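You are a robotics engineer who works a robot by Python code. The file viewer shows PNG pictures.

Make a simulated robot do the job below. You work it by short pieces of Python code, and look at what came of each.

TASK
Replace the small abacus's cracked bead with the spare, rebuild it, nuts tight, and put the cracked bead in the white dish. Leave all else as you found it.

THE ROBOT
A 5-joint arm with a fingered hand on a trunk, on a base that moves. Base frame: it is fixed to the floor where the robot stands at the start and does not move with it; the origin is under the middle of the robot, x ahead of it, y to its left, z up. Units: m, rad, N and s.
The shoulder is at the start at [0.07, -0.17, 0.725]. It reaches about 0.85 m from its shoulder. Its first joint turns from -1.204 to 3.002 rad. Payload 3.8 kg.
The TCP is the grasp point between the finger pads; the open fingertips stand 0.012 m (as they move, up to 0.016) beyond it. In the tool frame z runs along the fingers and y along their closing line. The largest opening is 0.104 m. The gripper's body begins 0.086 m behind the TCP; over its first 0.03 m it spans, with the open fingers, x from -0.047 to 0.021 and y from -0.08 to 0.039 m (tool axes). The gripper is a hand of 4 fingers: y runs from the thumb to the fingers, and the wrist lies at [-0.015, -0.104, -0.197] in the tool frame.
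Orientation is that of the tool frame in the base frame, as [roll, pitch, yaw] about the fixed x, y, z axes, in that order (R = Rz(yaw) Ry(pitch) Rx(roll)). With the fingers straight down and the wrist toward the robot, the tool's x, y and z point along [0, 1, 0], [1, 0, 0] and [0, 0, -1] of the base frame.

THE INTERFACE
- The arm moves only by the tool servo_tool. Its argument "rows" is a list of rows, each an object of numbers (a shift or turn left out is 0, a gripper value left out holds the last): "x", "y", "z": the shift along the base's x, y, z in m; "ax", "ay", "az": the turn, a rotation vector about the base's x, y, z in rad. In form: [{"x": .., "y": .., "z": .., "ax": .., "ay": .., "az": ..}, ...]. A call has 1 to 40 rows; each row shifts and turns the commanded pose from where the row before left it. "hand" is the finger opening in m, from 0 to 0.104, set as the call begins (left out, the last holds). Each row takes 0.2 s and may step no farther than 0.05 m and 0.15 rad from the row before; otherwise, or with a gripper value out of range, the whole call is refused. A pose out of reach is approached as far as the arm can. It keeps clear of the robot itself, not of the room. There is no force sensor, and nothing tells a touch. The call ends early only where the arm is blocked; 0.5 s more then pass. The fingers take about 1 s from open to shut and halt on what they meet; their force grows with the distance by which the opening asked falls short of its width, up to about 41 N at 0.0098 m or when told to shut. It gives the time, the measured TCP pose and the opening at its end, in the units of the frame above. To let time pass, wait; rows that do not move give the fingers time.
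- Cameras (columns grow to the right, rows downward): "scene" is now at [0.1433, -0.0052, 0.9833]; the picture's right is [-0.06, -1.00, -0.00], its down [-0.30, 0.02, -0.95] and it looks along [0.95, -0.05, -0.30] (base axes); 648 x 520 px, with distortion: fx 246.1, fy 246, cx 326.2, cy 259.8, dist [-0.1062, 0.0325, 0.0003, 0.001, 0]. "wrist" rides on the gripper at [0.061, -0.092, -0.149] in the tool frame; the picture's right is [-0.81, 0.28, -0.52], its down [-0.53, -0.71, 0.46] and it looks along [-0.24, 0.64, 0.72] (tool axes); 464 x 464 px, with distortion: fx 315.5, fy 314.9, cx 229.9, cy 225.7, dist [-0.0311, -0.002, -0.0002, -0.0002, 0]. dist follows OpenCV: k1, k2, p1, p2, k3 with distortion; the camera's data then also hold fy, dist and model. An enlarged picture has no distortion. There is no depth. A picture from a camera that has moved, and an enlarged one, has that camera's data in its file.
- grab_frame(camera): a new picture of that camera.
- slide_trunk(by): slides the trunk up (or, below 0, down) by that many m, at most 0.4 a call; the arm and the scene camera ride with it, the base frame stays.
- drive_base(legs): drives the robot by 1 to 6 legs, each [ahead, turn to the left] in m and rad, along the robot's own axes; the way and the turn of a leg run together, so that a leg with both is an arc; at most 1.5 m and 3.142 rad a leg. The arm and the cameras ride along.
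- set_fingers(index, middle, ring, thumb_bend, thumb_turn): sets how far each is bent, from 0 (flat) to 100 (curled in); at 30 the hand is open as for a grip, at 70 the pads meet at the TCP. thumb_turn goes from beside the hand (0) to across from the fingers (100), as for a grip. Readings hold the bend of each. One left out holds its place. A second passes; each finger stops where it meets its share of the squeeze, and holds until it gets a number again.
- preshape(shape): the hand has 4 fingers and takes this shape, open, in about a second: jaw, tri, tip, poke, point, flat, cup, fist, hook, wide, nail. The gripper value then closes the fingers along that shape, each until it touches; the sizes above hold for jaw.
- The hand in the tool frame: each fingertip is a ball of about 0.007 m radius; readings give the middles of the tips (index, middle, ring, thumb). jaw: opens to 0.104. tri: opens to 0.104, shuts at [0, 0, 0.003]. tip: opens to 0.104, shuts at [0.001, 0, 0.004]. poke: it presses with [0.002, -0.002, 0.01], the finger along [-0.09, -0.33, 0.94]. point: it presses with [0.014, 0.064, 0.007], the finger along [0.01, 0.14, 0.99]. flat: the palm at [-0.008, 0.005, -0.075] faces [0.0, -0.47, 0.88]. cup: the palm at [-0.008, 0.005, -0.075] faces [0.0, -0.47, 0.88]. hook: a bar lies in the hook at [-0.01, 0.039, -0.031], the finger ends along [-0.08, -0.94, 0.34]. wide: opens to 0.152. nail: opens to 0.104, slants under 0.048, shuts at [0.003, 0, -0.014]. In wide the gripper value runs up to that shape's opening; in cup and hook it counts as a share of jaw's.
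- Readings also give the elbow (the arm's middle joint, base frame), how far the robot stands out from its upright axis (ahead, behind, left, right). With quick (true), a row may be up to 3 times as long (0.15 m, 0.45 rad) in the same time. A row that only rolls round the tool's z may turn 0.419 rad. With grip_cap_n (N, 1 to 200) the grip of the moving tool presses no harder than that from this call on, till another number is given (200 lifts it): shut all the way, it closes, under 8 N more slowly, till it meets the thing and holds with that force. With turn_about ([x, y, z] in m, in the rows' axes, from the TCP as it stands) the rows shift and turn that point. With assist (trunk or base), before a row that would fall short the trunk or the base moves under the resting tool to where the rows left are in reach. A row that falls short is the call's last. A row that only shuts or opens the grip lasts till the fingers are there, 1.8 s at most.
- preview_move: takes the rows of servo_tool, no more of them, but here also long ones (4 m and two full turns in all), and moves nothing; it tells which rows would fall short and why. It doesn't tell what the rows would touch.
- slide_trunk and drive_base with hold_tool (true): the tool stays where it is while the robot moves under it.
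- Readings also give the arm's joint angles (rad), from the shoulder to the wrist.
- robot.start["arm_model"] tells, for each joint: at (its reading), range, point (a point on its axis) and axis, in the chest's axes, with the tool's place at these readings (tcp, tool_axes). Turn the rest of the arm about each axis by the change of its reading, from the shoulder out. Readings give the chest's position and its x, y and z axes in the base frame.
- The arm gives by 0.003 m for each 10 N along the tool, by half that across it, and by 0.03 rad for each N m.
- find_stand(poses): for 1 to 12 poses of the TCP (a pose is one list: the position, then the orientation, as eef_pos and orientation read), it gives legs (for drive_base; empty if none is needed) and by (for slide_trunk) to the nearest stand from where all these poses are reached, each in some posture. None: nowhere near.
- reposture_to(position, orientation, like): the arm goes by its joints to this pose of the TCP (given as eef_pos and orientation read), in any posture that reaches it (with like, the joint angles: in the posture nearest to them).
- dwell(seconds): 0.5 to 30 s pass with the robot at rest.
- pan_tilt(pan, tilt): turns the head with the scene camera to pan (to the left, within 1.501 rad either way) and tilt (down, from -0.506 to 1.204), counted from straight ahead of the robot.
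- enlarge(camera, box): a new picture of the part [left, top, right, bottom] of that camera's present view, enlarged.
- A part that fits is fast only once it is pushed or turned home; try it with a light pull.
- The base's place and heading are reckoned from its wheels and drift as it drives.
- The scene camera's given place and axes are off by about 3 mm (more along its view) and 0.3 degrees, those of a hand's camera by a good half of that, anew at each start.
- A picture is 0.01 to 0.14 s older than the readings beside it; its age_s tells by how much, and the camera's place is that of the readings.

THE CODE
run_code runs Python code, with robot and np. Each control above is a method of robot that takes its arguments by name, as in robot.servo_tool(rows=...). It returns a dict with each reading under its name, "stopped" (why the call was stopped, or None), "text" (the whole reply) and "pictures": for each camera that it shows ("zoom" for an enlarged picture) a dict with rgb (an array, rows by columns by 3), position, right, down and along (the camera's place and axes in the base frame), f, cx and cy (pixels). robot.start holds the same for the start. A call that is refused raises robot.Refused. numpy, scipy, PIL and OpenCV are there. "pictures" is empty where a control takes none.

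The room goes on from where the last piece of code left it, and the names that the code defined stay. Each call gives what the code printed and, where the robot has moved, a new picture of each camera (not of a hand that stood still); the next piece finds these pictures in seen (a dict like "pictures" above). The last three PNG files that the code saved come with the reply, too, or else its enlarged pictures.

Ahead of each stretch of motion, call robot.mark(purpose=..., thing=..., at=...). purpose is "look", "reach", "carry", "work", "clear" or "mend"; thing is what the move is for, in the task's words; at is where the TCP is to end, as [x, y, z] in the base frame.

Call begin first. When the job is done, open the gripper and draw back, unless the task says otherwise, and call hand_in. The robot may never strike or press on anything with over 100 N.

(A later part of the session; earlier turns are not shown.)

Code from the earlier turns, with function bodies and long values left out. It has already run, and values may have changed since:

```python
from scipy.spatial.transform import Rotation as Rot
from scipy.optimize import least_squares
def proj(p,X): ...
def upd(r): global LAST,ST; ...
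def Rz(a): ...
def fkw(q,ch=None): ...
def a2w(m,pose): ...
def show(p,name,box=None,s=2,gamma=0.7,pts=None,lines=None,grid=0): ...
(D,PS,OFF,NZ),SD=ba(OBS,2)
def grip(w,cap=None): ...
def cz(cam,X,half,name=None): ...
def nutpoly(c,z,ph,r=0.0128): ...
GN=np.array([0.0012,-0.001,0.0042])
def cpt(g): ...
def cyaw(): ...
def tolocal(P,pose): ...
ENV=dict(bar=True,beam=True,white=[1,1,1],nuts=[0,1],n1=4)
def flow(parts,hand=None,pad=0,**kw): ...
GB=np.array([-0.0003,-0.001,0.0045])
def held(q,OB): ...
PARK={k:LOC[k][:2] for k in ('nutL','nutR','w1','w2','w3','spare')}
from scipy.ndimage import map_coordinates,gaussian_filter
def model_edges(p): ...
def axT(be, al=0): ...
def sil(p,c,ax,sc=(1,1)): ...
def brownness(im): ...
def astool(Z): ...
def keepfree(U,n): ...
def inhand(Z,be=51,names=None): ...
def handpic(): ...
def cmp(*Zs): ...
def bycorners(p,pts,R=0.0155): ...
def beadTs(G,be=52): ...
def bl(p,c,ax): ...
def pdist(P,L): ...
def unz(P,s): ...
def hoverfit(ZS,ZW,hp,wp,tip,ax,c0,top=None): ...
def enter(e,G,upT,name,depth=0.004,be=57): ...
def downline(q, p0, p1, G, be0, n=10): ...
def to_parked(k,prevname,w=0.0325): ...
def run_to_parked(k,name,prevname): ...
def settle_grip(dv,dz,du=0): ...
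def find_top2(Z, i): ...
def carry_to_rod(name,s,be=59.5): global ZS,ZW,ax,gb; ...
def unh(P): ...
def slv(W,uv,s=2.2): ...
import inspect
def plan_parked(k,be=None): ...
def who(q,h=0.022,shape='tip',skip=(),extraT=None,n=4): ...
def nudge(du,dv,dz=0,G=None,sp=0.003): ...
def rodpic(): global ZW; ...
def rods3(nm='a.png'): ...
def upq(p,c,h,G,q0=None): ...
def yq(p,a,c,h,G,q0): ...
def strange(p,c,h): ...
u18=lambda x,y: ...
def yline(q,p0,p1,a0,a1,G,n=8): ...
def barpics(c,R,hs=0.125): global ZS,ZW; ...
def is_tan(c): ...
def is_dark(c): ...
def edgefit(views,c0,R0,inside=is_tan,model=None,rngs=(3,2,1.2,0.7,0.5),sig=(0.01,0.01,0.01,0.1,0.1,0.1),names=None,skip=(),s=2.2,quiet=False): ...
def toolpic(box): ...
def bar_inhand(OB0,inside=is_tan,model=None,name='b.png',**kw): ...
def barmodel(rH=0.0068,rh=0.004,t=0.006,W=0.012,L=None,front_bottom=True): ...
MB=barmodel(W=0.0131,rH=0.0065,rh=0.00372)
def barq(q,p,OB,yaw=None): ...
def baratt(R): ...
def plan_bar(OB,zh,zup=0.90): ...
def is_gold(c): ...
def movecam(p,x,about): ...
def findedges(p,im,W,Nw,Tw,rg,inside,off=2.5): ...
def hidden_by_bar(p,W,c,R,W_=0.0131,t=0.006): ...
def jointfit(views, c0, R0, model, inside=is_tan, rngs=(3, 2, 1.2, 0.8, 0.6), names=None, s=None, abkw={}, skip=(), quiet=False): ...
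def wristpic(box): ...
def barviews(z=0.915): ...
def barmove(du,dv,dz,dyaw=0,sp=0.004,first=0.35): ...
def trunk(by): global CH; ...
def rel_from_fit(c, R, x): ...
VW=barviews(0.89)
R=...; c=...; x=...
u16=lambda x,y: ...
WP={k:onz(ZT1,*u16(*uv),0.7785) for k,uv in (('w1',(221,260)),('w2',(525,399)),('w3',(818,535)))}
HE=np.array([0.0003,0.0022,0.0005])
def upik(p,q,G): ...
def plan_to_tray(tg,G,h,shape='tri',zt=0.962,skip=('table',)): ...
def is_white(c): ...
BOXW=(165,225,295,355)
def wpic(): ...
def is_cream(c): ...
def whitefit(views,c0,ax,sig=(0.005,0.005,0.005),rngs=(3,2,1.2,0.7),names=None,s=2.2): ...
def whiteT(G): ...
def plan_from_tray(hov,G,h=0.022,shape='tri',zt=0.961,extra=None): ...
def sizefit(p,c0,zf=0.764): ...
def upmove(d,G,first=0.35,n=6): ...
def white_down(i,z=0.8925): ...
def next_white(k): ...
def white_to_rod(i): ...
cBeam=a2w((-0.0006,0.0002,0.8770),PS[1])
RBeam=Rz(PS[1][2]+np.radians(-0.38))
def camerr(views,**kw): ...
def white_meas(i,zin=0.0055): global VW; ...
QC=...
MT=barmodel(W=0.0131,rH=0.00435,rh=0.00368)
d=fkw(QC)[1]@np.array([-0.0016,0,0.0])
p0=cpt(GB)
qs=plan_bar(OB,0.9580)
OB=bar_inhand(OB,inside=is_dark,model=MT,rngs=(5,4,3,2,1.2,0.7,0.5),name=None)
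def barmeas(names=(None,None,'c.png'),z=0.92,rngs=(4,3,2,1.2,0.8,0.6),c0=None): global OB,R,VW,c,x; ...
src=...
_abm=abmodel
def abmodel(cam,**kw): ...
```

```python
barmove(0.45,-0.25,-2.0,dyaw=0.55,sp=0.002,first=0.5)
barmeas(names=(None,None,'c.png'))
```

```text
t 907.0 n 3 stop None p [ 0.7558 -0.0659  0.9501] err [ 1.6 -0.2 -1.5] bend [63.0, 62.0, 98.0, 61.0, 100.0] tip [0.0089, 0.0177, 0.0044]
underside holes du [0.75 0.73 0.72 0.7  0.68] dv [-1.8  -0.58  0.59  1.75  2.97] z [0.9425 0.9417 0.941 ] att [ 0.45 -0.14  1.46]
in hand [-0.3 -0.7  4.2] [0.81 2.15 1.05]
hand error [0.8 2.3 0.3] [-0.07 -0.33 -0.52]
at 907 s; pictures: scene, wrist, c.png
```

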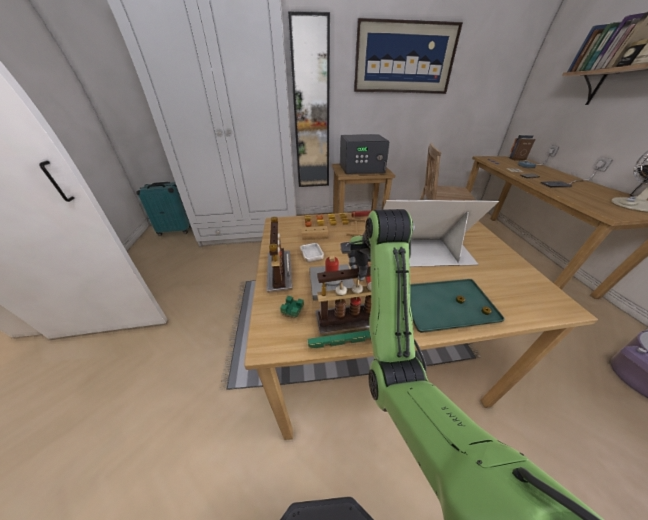

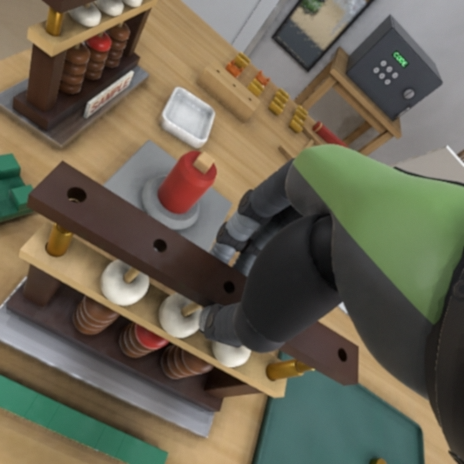

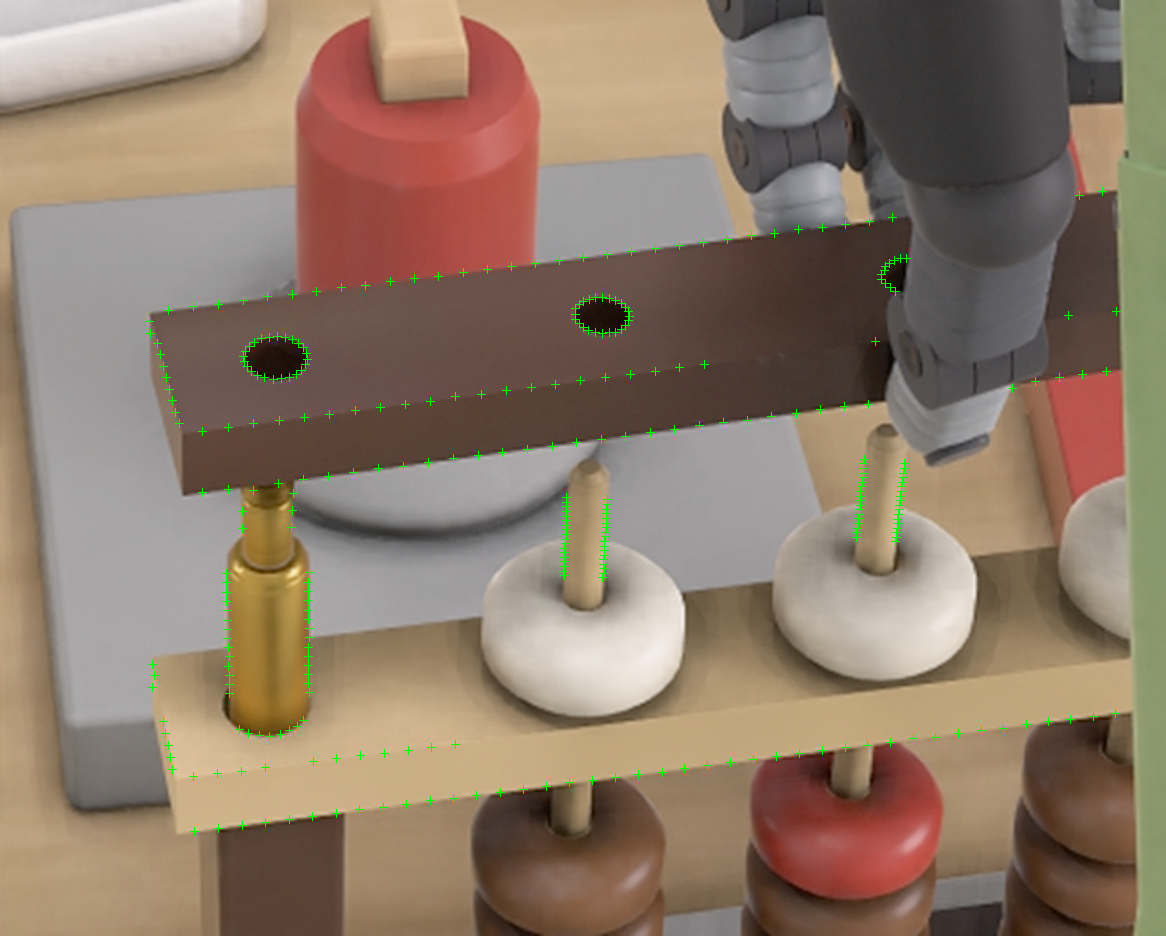

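```python
barmove(-0.7,-0.6,2.4,dyaw=-1.7,sp=0.004,first=1.0)
barmeas(names=(None,None,None))
```

```text
t 907.9 n 3 stop None p [ 0.7532 -0.0653  0.9543] err [-0.5 -0.2  0.3] bend [63.0, 62.0, 98.0, 61.0, 100.0] tip [0.0089, 0.0177, 0.0044]
underside holes du [0.56 0.54 0.53 0.52 0.51] dv [-0.68 -0.49 -0.3  -0.11  0.09] z [0.9461 0.944  0.942 ] att [ 1.24 -0.41  0.23]
in hand [-0.3 -0.7  4.2] [0.79 2.16 1.07]
hand error [0.4 1.5 0.2] [-0.51 -0.32 -0.07]
at 908 s; pictures: scene, wrist, 2048_zoom.png, 2049_zoom.png, 2051_zoom.png
```

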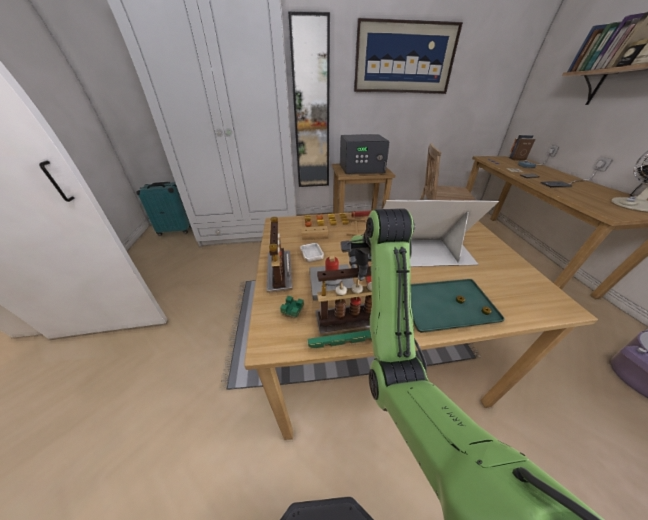

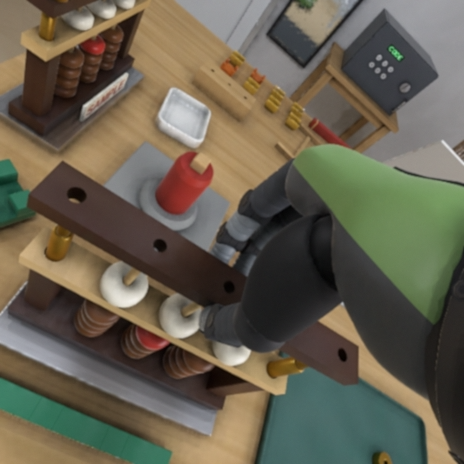

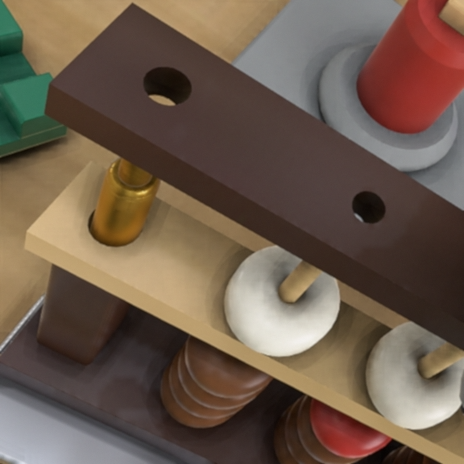

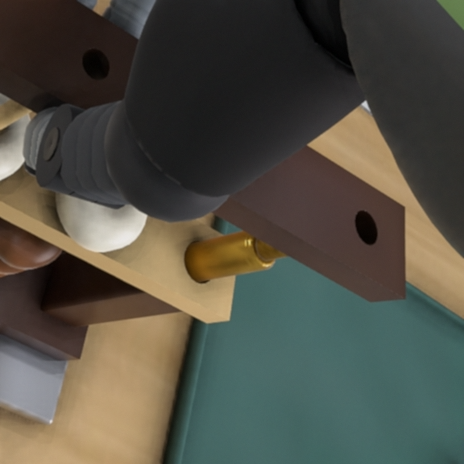

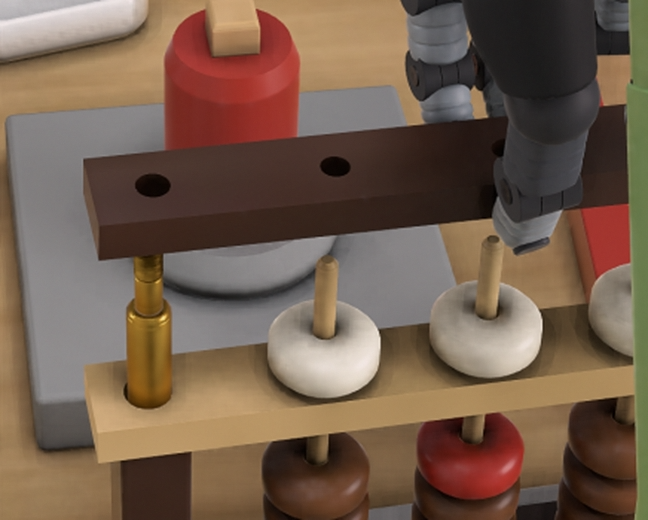

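```python
barmove(-0.3,0.2,-4.0,dyaw=-0.15,sp=0.002,first=0.3)
barmeas(names=(None,None,'c.png'))
```

```text
t 908.7 n 3 stop None p [ 0.754  -0.0653  0.9506] err [ 0.  -0.5  0.6] bend [63.0, 62.0, 98.0, 61.0, 100.0] tip [0.0089, 0.0177, 0.0044]
underside holes du [-0.31 -0.33 -0.35 -0.37 -0.39] dv [0.82 0.62 0.43 0.24 0.05] z [0.9435 0.9407 0.9378] att [ 1.75 -0.4  -0.25]
in hand [-0.4 -0.7  4.1] [0.77 2.22 1.1 ]
hand error [1.  2.2 0.8] [-0.19 -0.36 -0.42]
at 909 s; pictures: scene, wrist, c.png
```

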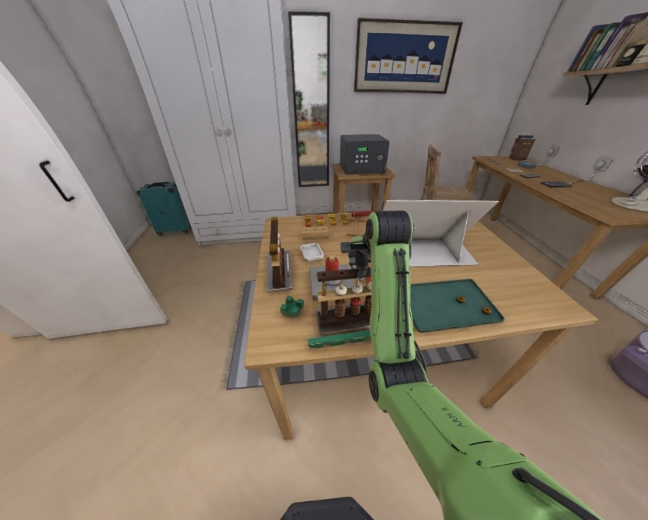

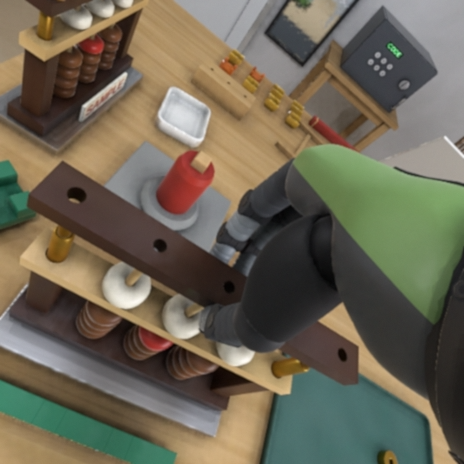

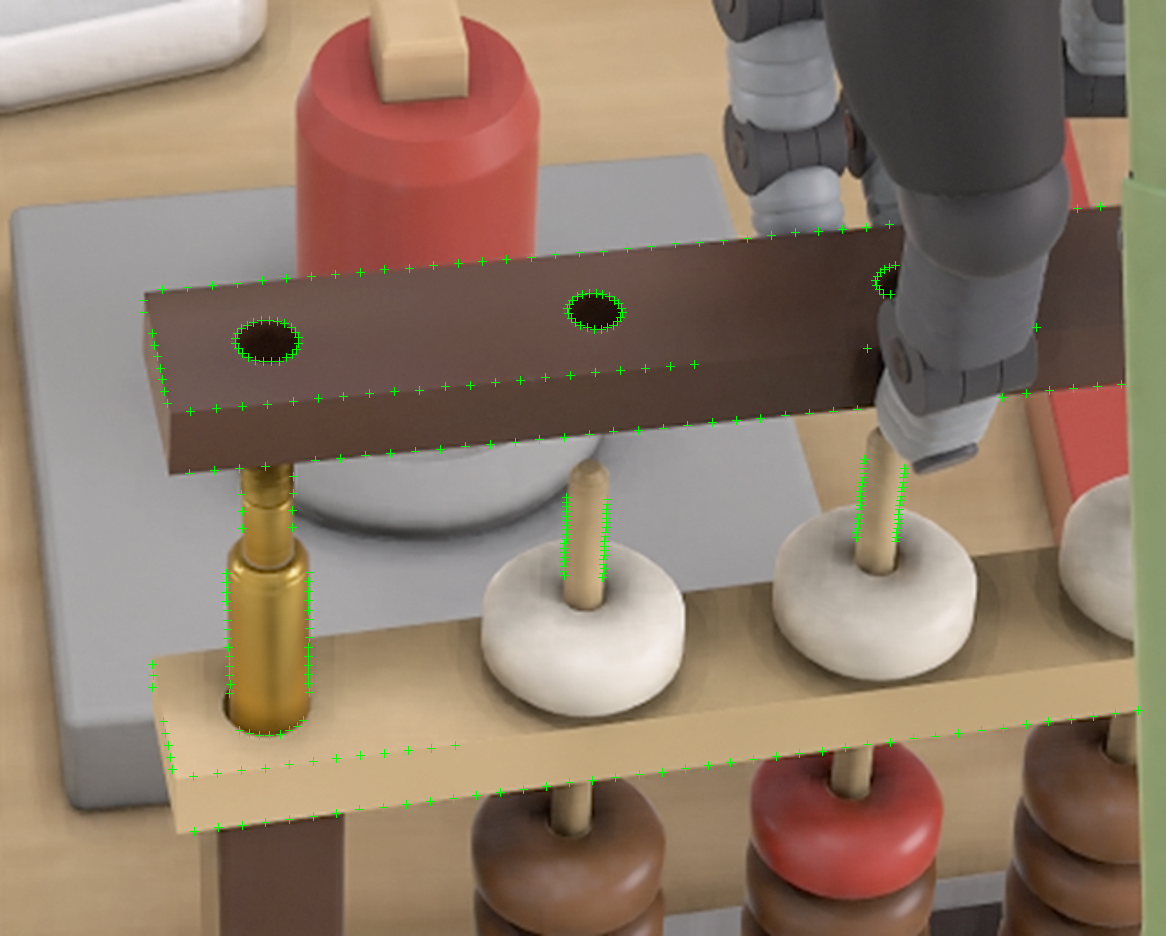

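```python
barmove(0.25,-0.35,-5.5,dyaw=0.25,sp=0.002,first=0.3)
barmeas(names=(None,None,'c.png'))
```

```text
t 909.6 n 3 stop None p [ 0.7532 -0.0653  0.9447] err [-0.4 -0.3  0.2] bend [63.0, 62.0, 98.0, 61.0, 100.0] tip [0.0089, 0.0177, 0.0044]
underside holes du [ 0.02 -0.05 -0.11 -0.17 -0.24] dv [-0.04 -0.19 -0.34 -0.49 -0.64] z [0.9395 0.9347 0.9298] att [ 2.99 -0.36 -0.2 ]
in hand [-0.2 -0.7  4.2] [0.63 3.87 0.59]
hand error [0.4 1.9 0.4] [-0.39 -0.17 -0.14]
at 910 s; pictures: scene, wrist, c.png
```

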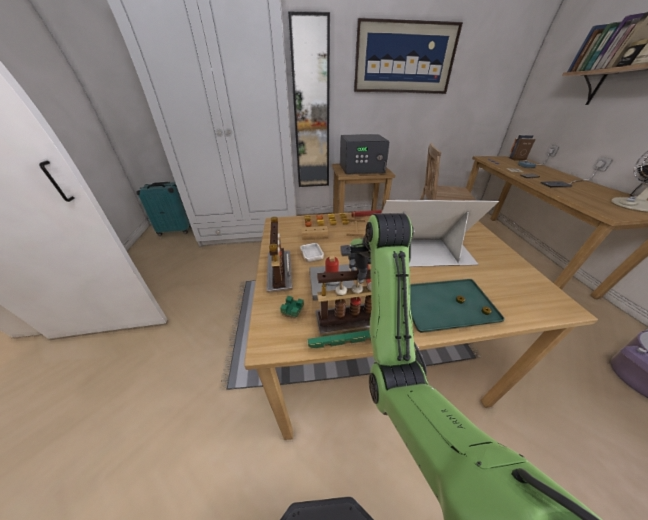

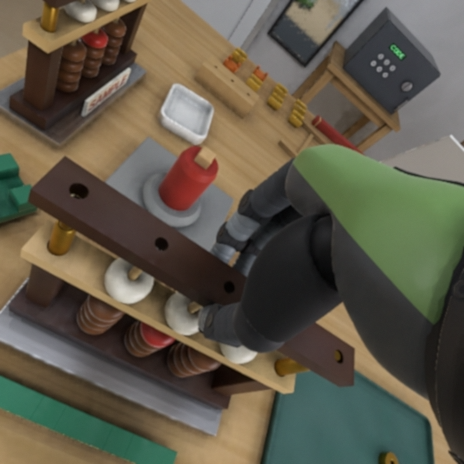

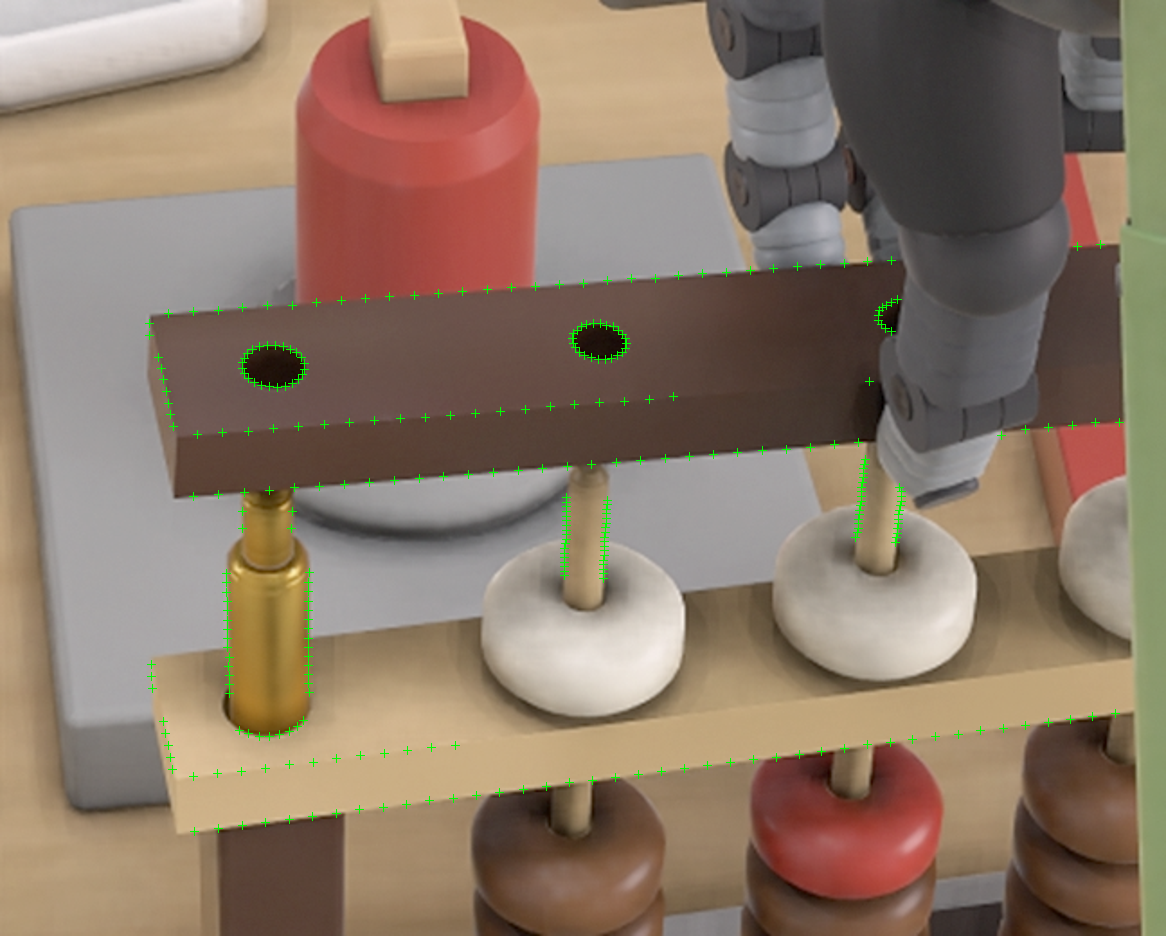

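```python
grip(0.040,3)
barmeas(names=('a.png','b.png','c.png'),c0=(a2w((0,0,0.921),PS[1]),Rz(PS[1][2])))
```

```text
t 911.0 grip 0.04 stop None p [ 0.7531 -0.0654  0.9451] op 0.0383 bend [55.0, 54.0, 95.0, 56.0, 100.0] tips [0.0082, 0.0276, 0.0035] [-0.0007, -0.0282, 0.0031]
underside holes du [-0.5 -0.5 -0.5 -0.5 -0.5] dv [1.   0.77 0.55 0.33 0.1 ] z [0.915  0.9147 0.9144] att [ 0.16  0.43 -0.27]
in hand [ 1.5  0.4 25. ] [1.78 0.67 0.44]
hand error [-0.1  1.2  1.2] [-0.08 -0.56 -0.02]
at 911 s; pictures: scene, wrist, a.png, b.png, c.png
```

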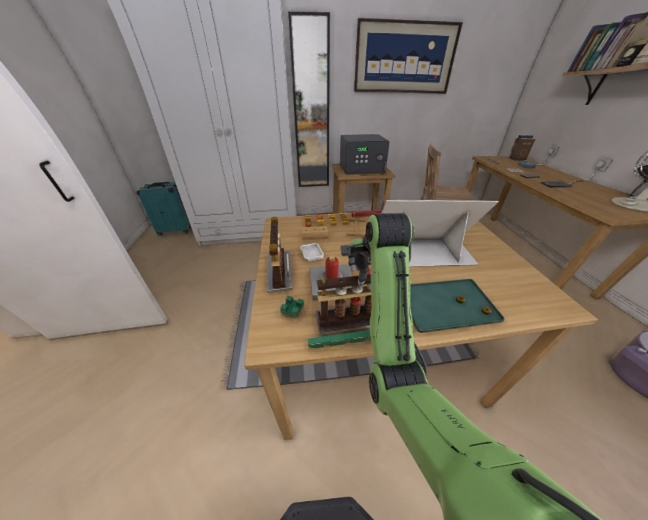

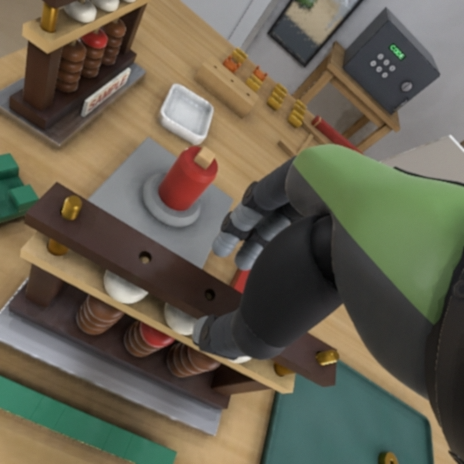

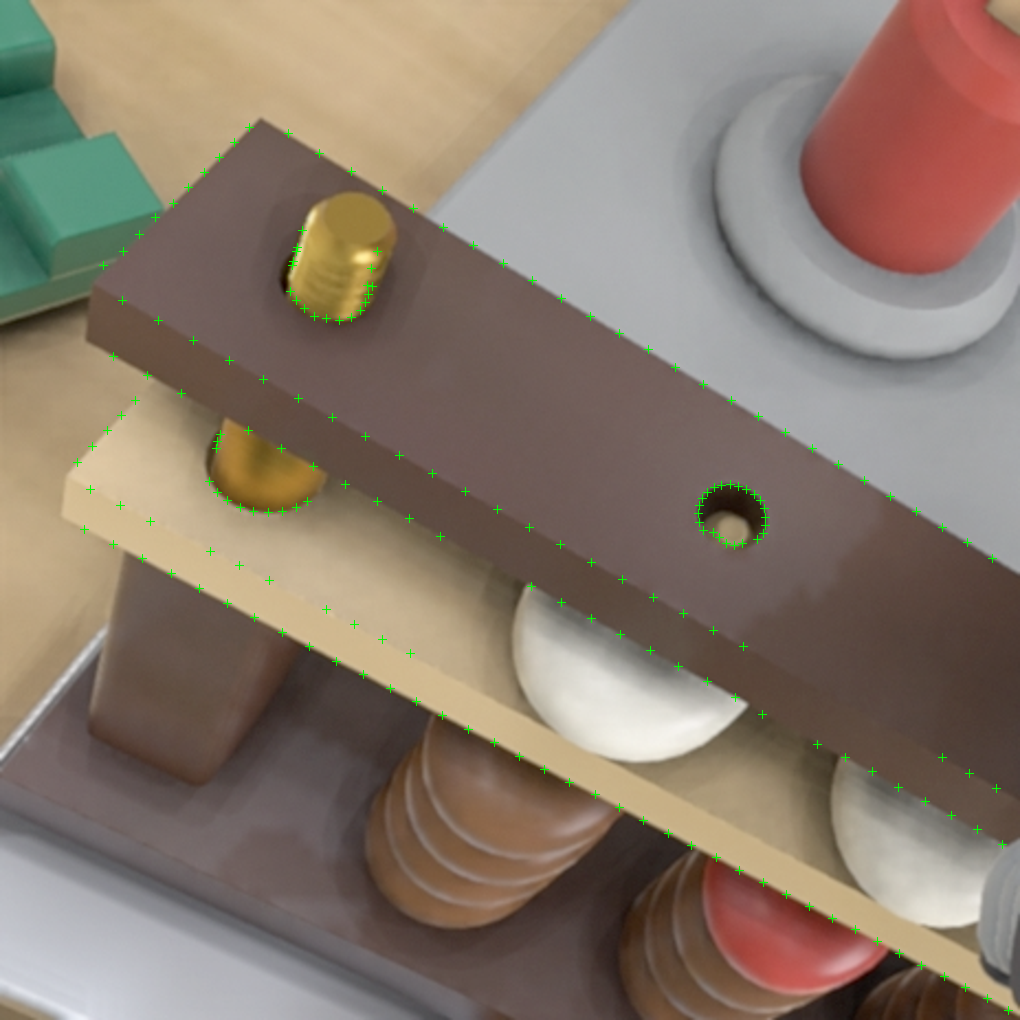

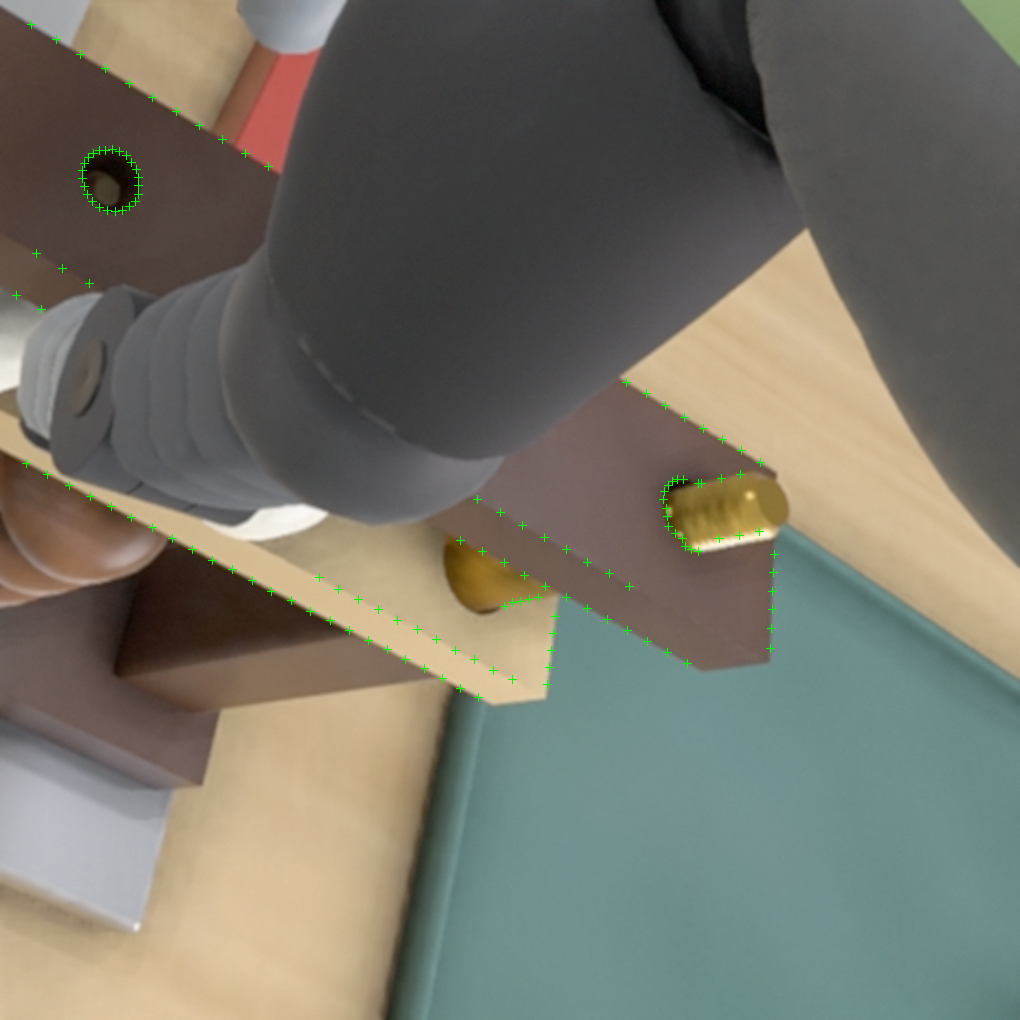

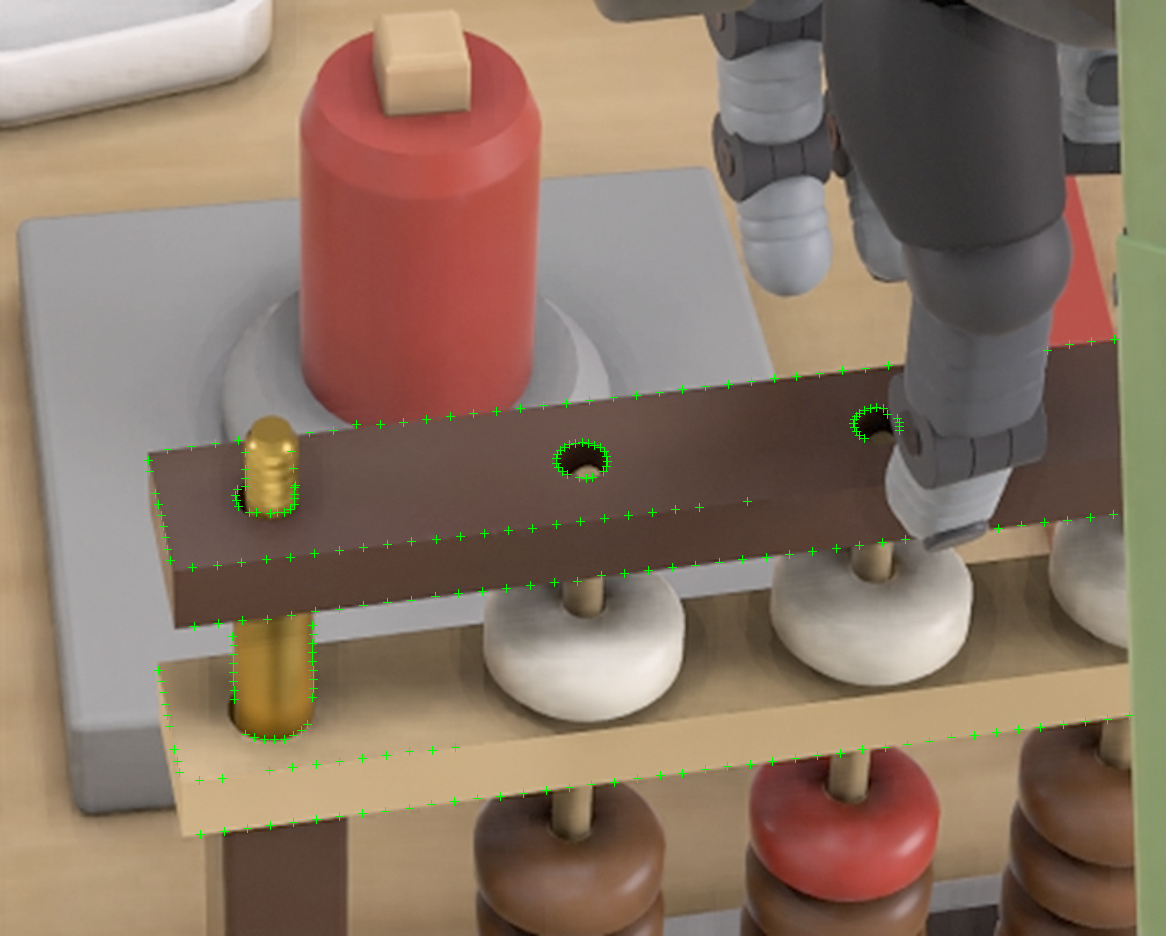

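```python
ENV['bar']=True;cTop,RTop=c.copy(),R.copy()
robot.mark(purpose='reach',thing='nut',at=[float(v) for v in WP['nutR']])
r=upd(robot.preshape(shape='tip'));print(r['time'],r['fingertips'],r['opening'])
PARK.pop('nutR');tg=np.r_[WP['nutR'][:2],0.7712]-HE*[1,1,1]
qs=plan_to_tray(tg,GN,0.027,shape='tip')
flow([(qs[:42],0.034),(qs[42:],0.008)],hand=0.039)
Z=wpic();Pn=np.array(nutpoly(np.array([GN[0],GN[1],0]),GN[2]-0.0048,0))
show(Z,'a.png',None,2.2,grid=50,lines=[proj(Z,Pn)]);print(LAST['fingertips'])
```

```text
911.9 [[0.0009, 0.0587, 0.0019], [-0.0093, -0.0029, -0.0447], [-0.025, -0.006, -0.0556], [-0.0004, -0.0594, 0.0024]] 0.0981
[(13.7, 'index', 'bar', 0), (22.9, 'thumb', 'postR', 12), (23.6, 'index', 'rod2', 0), (37.1, 'thumb', 'rod3', 8)] 0.092
t 916.3 n 20 stop None p [ 0.704  -0.4402  0.777 ] err [-1.1  0.   2.1] bend [55.0, 93.0, 95.0, 56.0, 100.0] tip [0.0011, 0.0266, 0.0029]
[[0.0011, 0.0266, 0.0029], [-0.0088, -0.0045, -0.0473], [-0.0251, -0.0066, -0.0554], [0.0, -0.0267, 0.0026]]
at 916 s; pictures: scene, wrist, a.png
```

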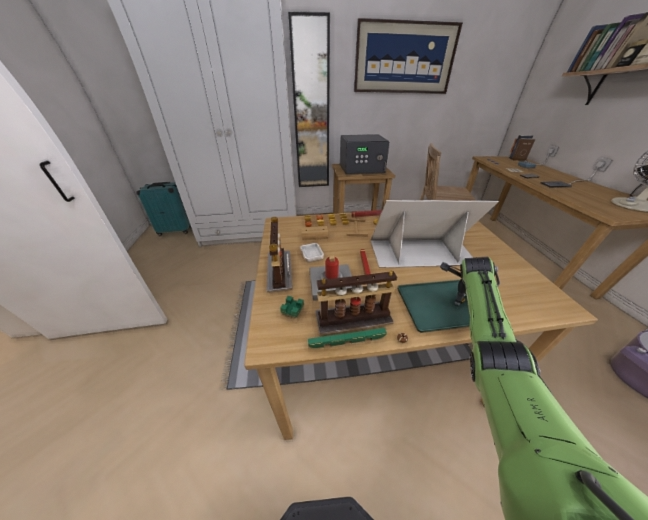

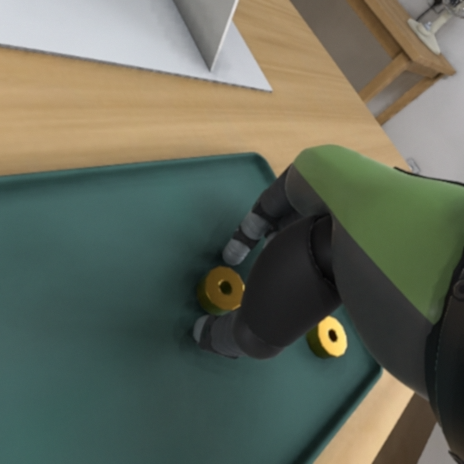

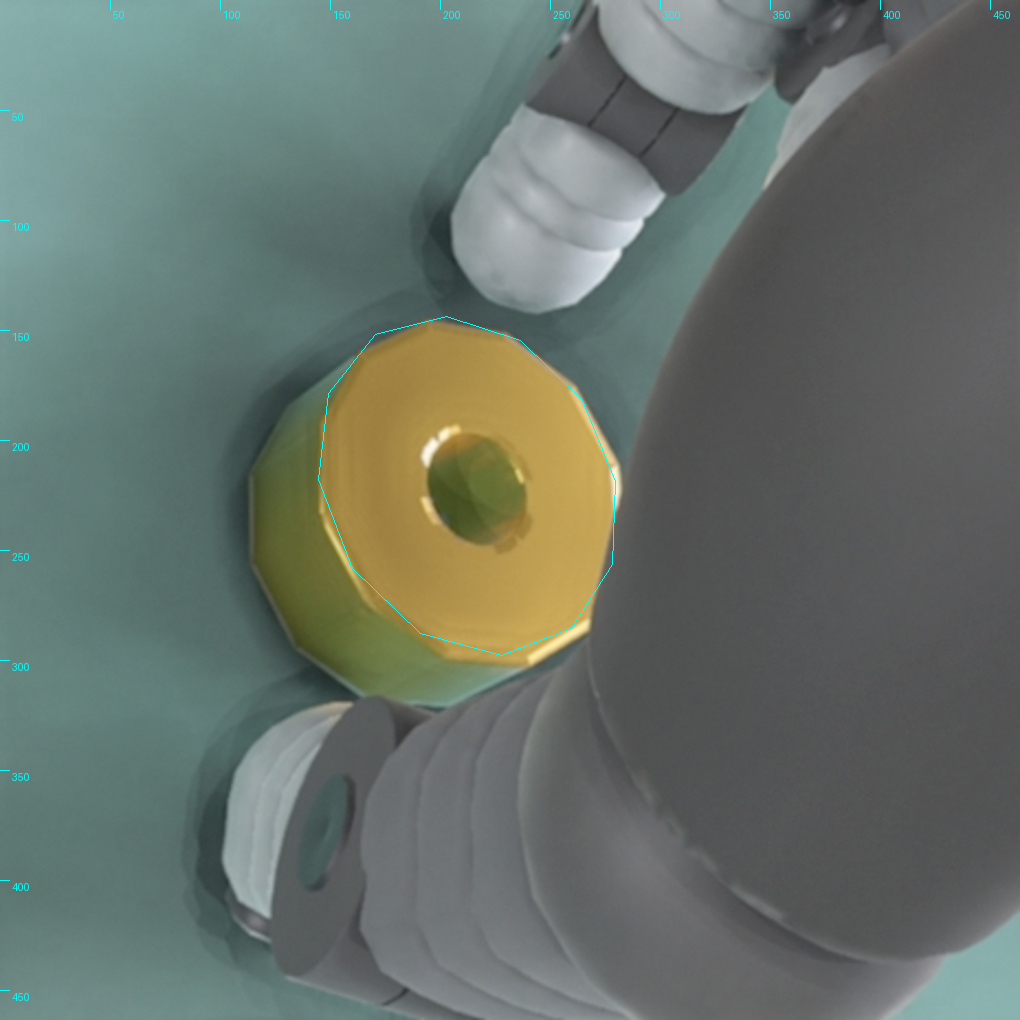

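```python
grip(0,3);Za=wpic()
def studp(s,z): return a2w((s*D['Ls'],0,z),PS[1])
def nutT(G): return np.array([np.r_[G+0.007*np.array([np.cos(a),np.sin(a),0])+[0,0,0.001],0.006] for a in np.linspace(0,2*np.pi,8,endpoint=False)])
HEn=np.array([0.0003,0.0020,0.0010])
hov=studp(1,0.9415+0.005+0.0072)-HEn
qs=plan_from_tray(hov,GN,h=0.02,shape='tip',zt=0.966,extra=nutT(GN))
robot.mark(purpose='carry',thing='nut',at=[float(v) for v in studp(1,0.944)])
flow([(qs[:3],0.008),(qs[3:43],0.03),(qs[43:],0.006)]);print(LAST['fingertips'],cyaw())
Zb=wpic();cmp(Za,Zb);show(cz('scene',studp(1,0.94),0.04),'b.png',None,1.6,grid=50)
```

```text
t 917.0 grip 0 stop None p [ 0.7051 -0.4417  0.7757] op 0.0225 bend [59.0, 93.0, 95.0, 62.0, 100.0] tips [0.0, 0.0198, 0.0052] [0.0006, -0.0186, 0.0029]
[ 22.  27.  32.  37.  43.  48.  52.  56.  61.  65.  70.  74.  79.  85.  90.  96. 102. 108. 114. 121. 122. 123. 124. 125. 126. 117. 107.  98.  89.
  81.  73.  65.  58.  50.  42.  34.  24.  17.  14.  13.  12.  10.   7.   4.] 0.102
t 921.2 n 19 stop None p [ 0.7403 -0.1587  0.9569] err [-1.   0.5  0. ] bend [61.0, 96.0, 98.0, 64.0, 100.0] tip [0.0002, 0.0176, 0.0054]
[[0.0002, 0.0176, 0.0054], [-0.0096, -0.0028, -0.0522], [-0.0249, -0.007, -0.0612], [-0.0002, -0.0188, 0.0039]] -26.802702031234485
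at 921 s; pictures: scene, wrist, a.png, b.png
```

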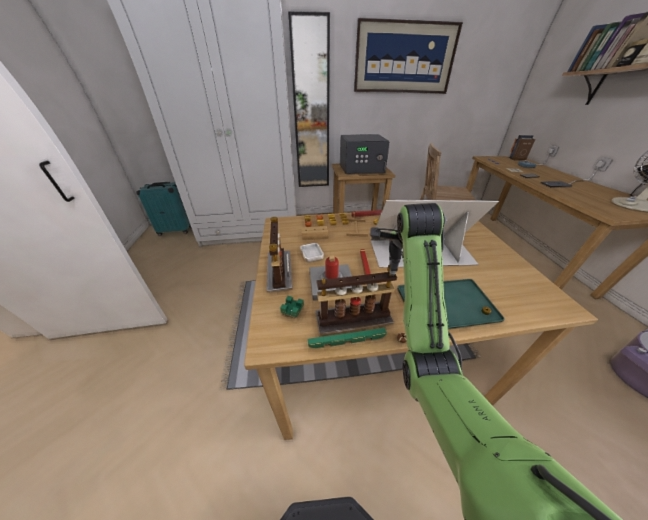

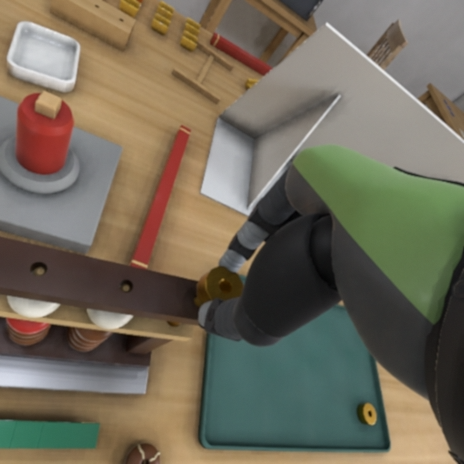

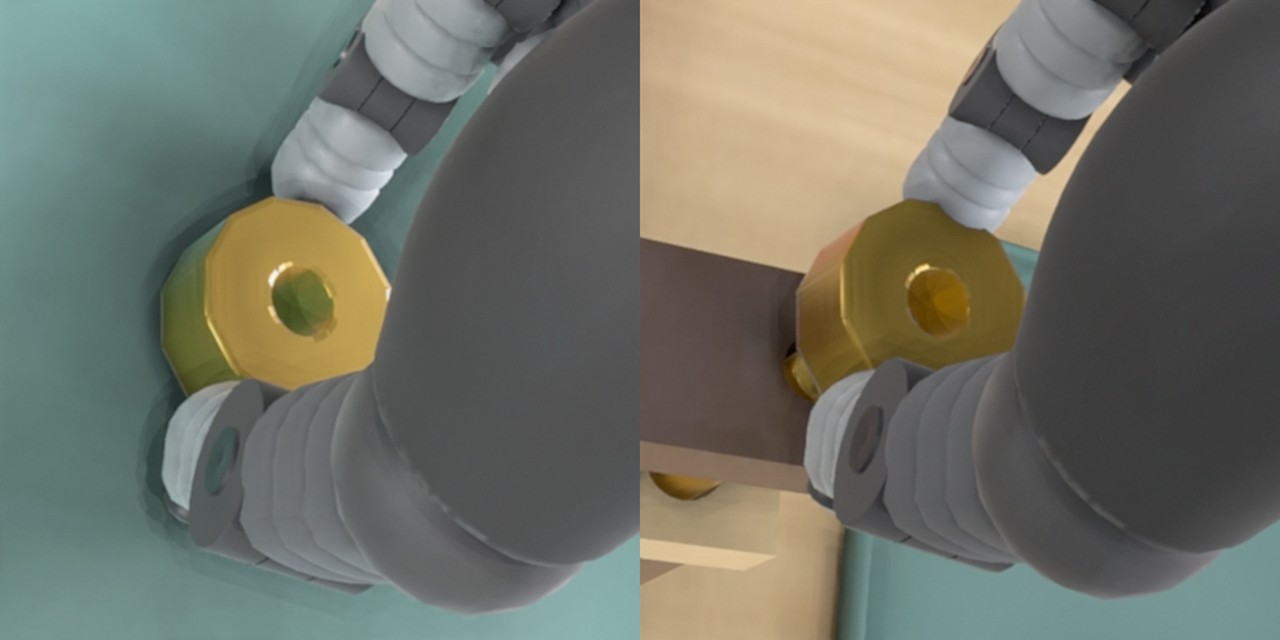

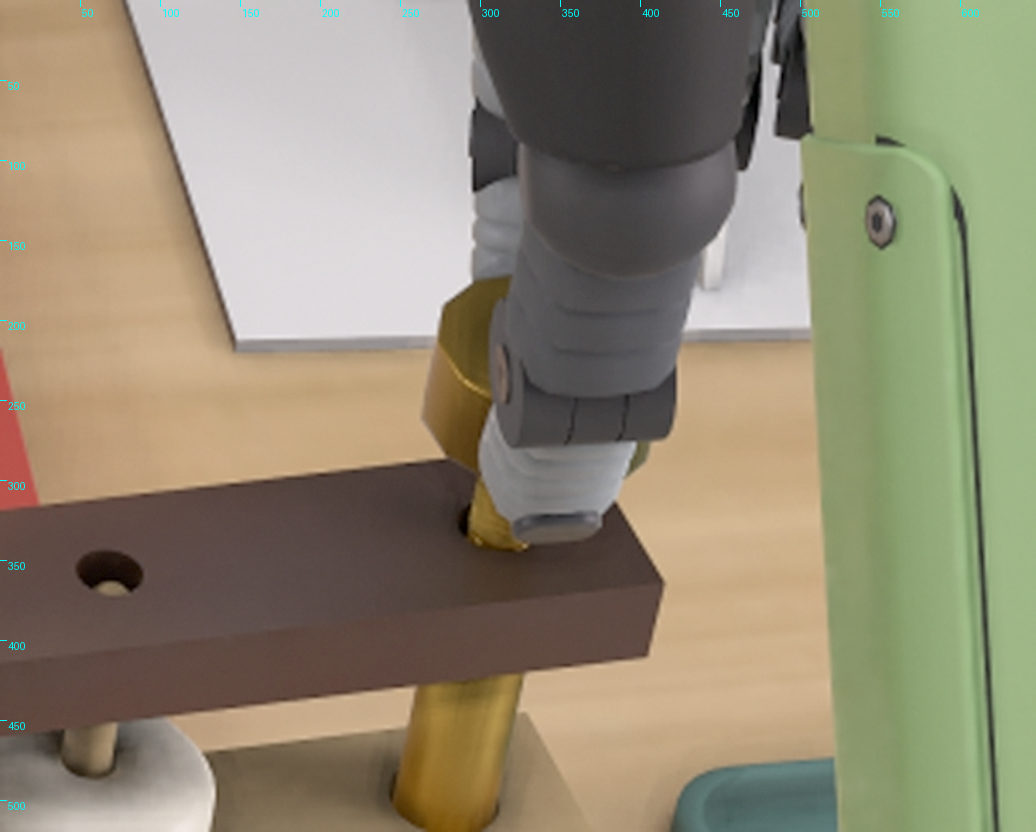

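```python
cTop=a2w((-0.0005,0.0004,0.9208),PS[1]);RTop=Rz(PS[1][2]+np.radians(-0.27))
def camerr2(views,**kw):
    return jointfit(views,cTop,RTop,MT,inside=is_dark,quiet=True,rngs=(3,2,1.2,0.8,0.6),abkw=dict(zminrod=0.902,zmaxrod=0.914,zsl=(0.886,0.911),foot='beam'),fixbar=True,**kw)[2]
def nutedges(p,c,R,ph,r=0.0130,h=0.012):
    a=np.radians(ph+30*np.arange(13));V=np.c_[r*np.cos(a),r*np.sin(a),np.zeros(13)];cam=(p['position']-c)@R;X=[];N=[];T=[]
    face=[np.dot((V[k]+V[k+1])/2,cam-(V[k]+V[k+1])/2)>0 for k in range(12)]
    for k in range(12):
        m=(V[k]+V[k+1])/2;m/=np.linalg.norm(m);t=V[k+1]-V[k];t/=np.linalg.norm(t)
        for s in (0.25,0.5,0.75):
            P=V[k]*(1-s)+V[k+1]*s
            X.append(P+[0,0,(-1 if face[k] else 1)*h/2]);N.append((0,0,-1.) if face[k] else m);T.append(t)
        if face[k]!=face[k-1]:
            for s in (-.3,-.1,.1,.3): X.append(V[k]+[0,0,s*h]);N.append(V[k]/r);T.append((0,0,1.))
    return np.array(X),np.array(N,float),np.array(T,float)
def is_brass(c): s=c.sum(-1)+1e-6;return (c[...,2]/s<0.24)&(c[...,1]/s>0.30)&(c[...,0]>0.85*c[...,1])
def nutfit6(views,c0,R0,sig=(0.002,0.002,0.0006,0.05,0.05),names=None,s=1.7,phs=range(0,30,6)):
    ims=[gaussian_filter(p['rgb'].astype(float),(1,1,0)) for p in views];best=None
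    for ph0 in phs:
        x=np.r_[np.zeros(5),ph0];pose=lambda x:(c0+x[:3],Rot.from_rotvec([x[3],x[4],0]).as_matrix()@R0)
        for rg in (2.5,1.5,0.9,0.6):
            c,R=pose(x);obs=[]
            for p,im in zip(views,ims):
                X,N,T=nutedges(p,c,R,x[5]);ok,U,n,pm=findedges(p,im,c+X@R.T,N@R.T,T@R.T,rg,is_brass,3.0)
                o=np.stack([map_coordinates(im[...,k],[(U+4*n)[:,1],(U+4*n)[:,0]],order=1,mode='nearest') for k in range(3)],-1);ok&=~((o.max(1)-o.min(1)<10)&(o.max(1)<100))
                obs.append((p,X[ok]@Rz(np.radians(x[5])),U[ok],n[ok],pm[ok]))
            def f(x,raw=False):
                c,R=pose(x);r=np.concatenate([((proj(p,c+X@Rz(np.radians(x[5])).T@R.T).reshape(-1,2)-U)*n).sum(1)/pm for p,X,U,n,pm in obs if len(X)])
                if raw: return r
                r=r/max(0.12,rg*0.2);return np.r_[np.sign(r)*np.sqrt(2*np.log1p(r*r/2))*0.6,x[:5]/np.array(sig)]
            x=least_squares(f,x,x_scale=[1e-3]*3+[.02,.02,2]).x
        r=f(x,True);sc=np.sum(np.exp(-(r/0.15)**2))
        if best is None or sc>best[0]: best=(sc,x.copy(),obs,len(r))
    sc,x,obs,n=best;c,R=pose(x)
    if names:
        a=np.radians(x[5]+30*np.arange(13));V=np.c_[0.013*np.cos(a),0.013*np.sin(a),np.full(13,0.006)]
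        for o,nm in zip(obs,names):
            if nm: show(o[0],nm,None,s,pts=o[2],lines=[proj(o[0],c+V@R.T)])
    return c,R,x[5]%30,round(sc,1),n
def nut_meas(s):
    global VW
    c0=cpt(GN+[-0.0008,0.0005,0.0012]);VW=[(wristpic((0,200,220,400) if s>0 else (150,230,400,464)),0),(cz('scene',a2w((s*0.06,0,0.912),PS[1]),0.065),1)]
    x=camerr2(VW,names=['c.png',None]);about=a2w((0,0,0.92),PS[1]);W=movecam(wristpic(BOXW),x[:6],about);S=movecam(cz('scene',c0,0.03),x[6:12],about)
    c1=about+Rot.from_rotvec(x[3:6]).as_matrix()@(c0-about)+x[:3];off=lambda c:tolocal(c[None],PS[1])[0]-[s*D['Ls'],0,0.9415]
    c,R,ph,sc,n=nutfit6([W,S],c1,np.eye(3),names=['a.png','b.png']);e=off(c-0.006*R[:,2])
    print('hand error at nut',((c1-c0)*1000).round(1),'by hand',(off(c1-[0,0,0.006])*1000).round(2),'nut bottom off stud (u,v,gap) mm',(e*1000).round(2),'tilt',np.degrees(R[:2,2]).round(1),'phase',round(ph,1),sc,n);return e
e=nut_meas(1)
```

```text
underside holes du [-0.5 -0.5 -0.5 -0.5 -0.5] dv [ 0.84  0.62  0.4   0.18 -0.04] z [0.9148 0.9148 0.9148] att [ 0.    0.   -0.27]
hand error at nut [-0.7  1.5 -1. ] by hand [ 1.59 -0.74  2.97] nut bottom off stud (u,v,gap) mm [ 1.46 -0.06  1.52] tilt [-2.4  0.3] phase 11.3 24.7 37
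at 921 s; pictures: c.png, a.png, b.png
```

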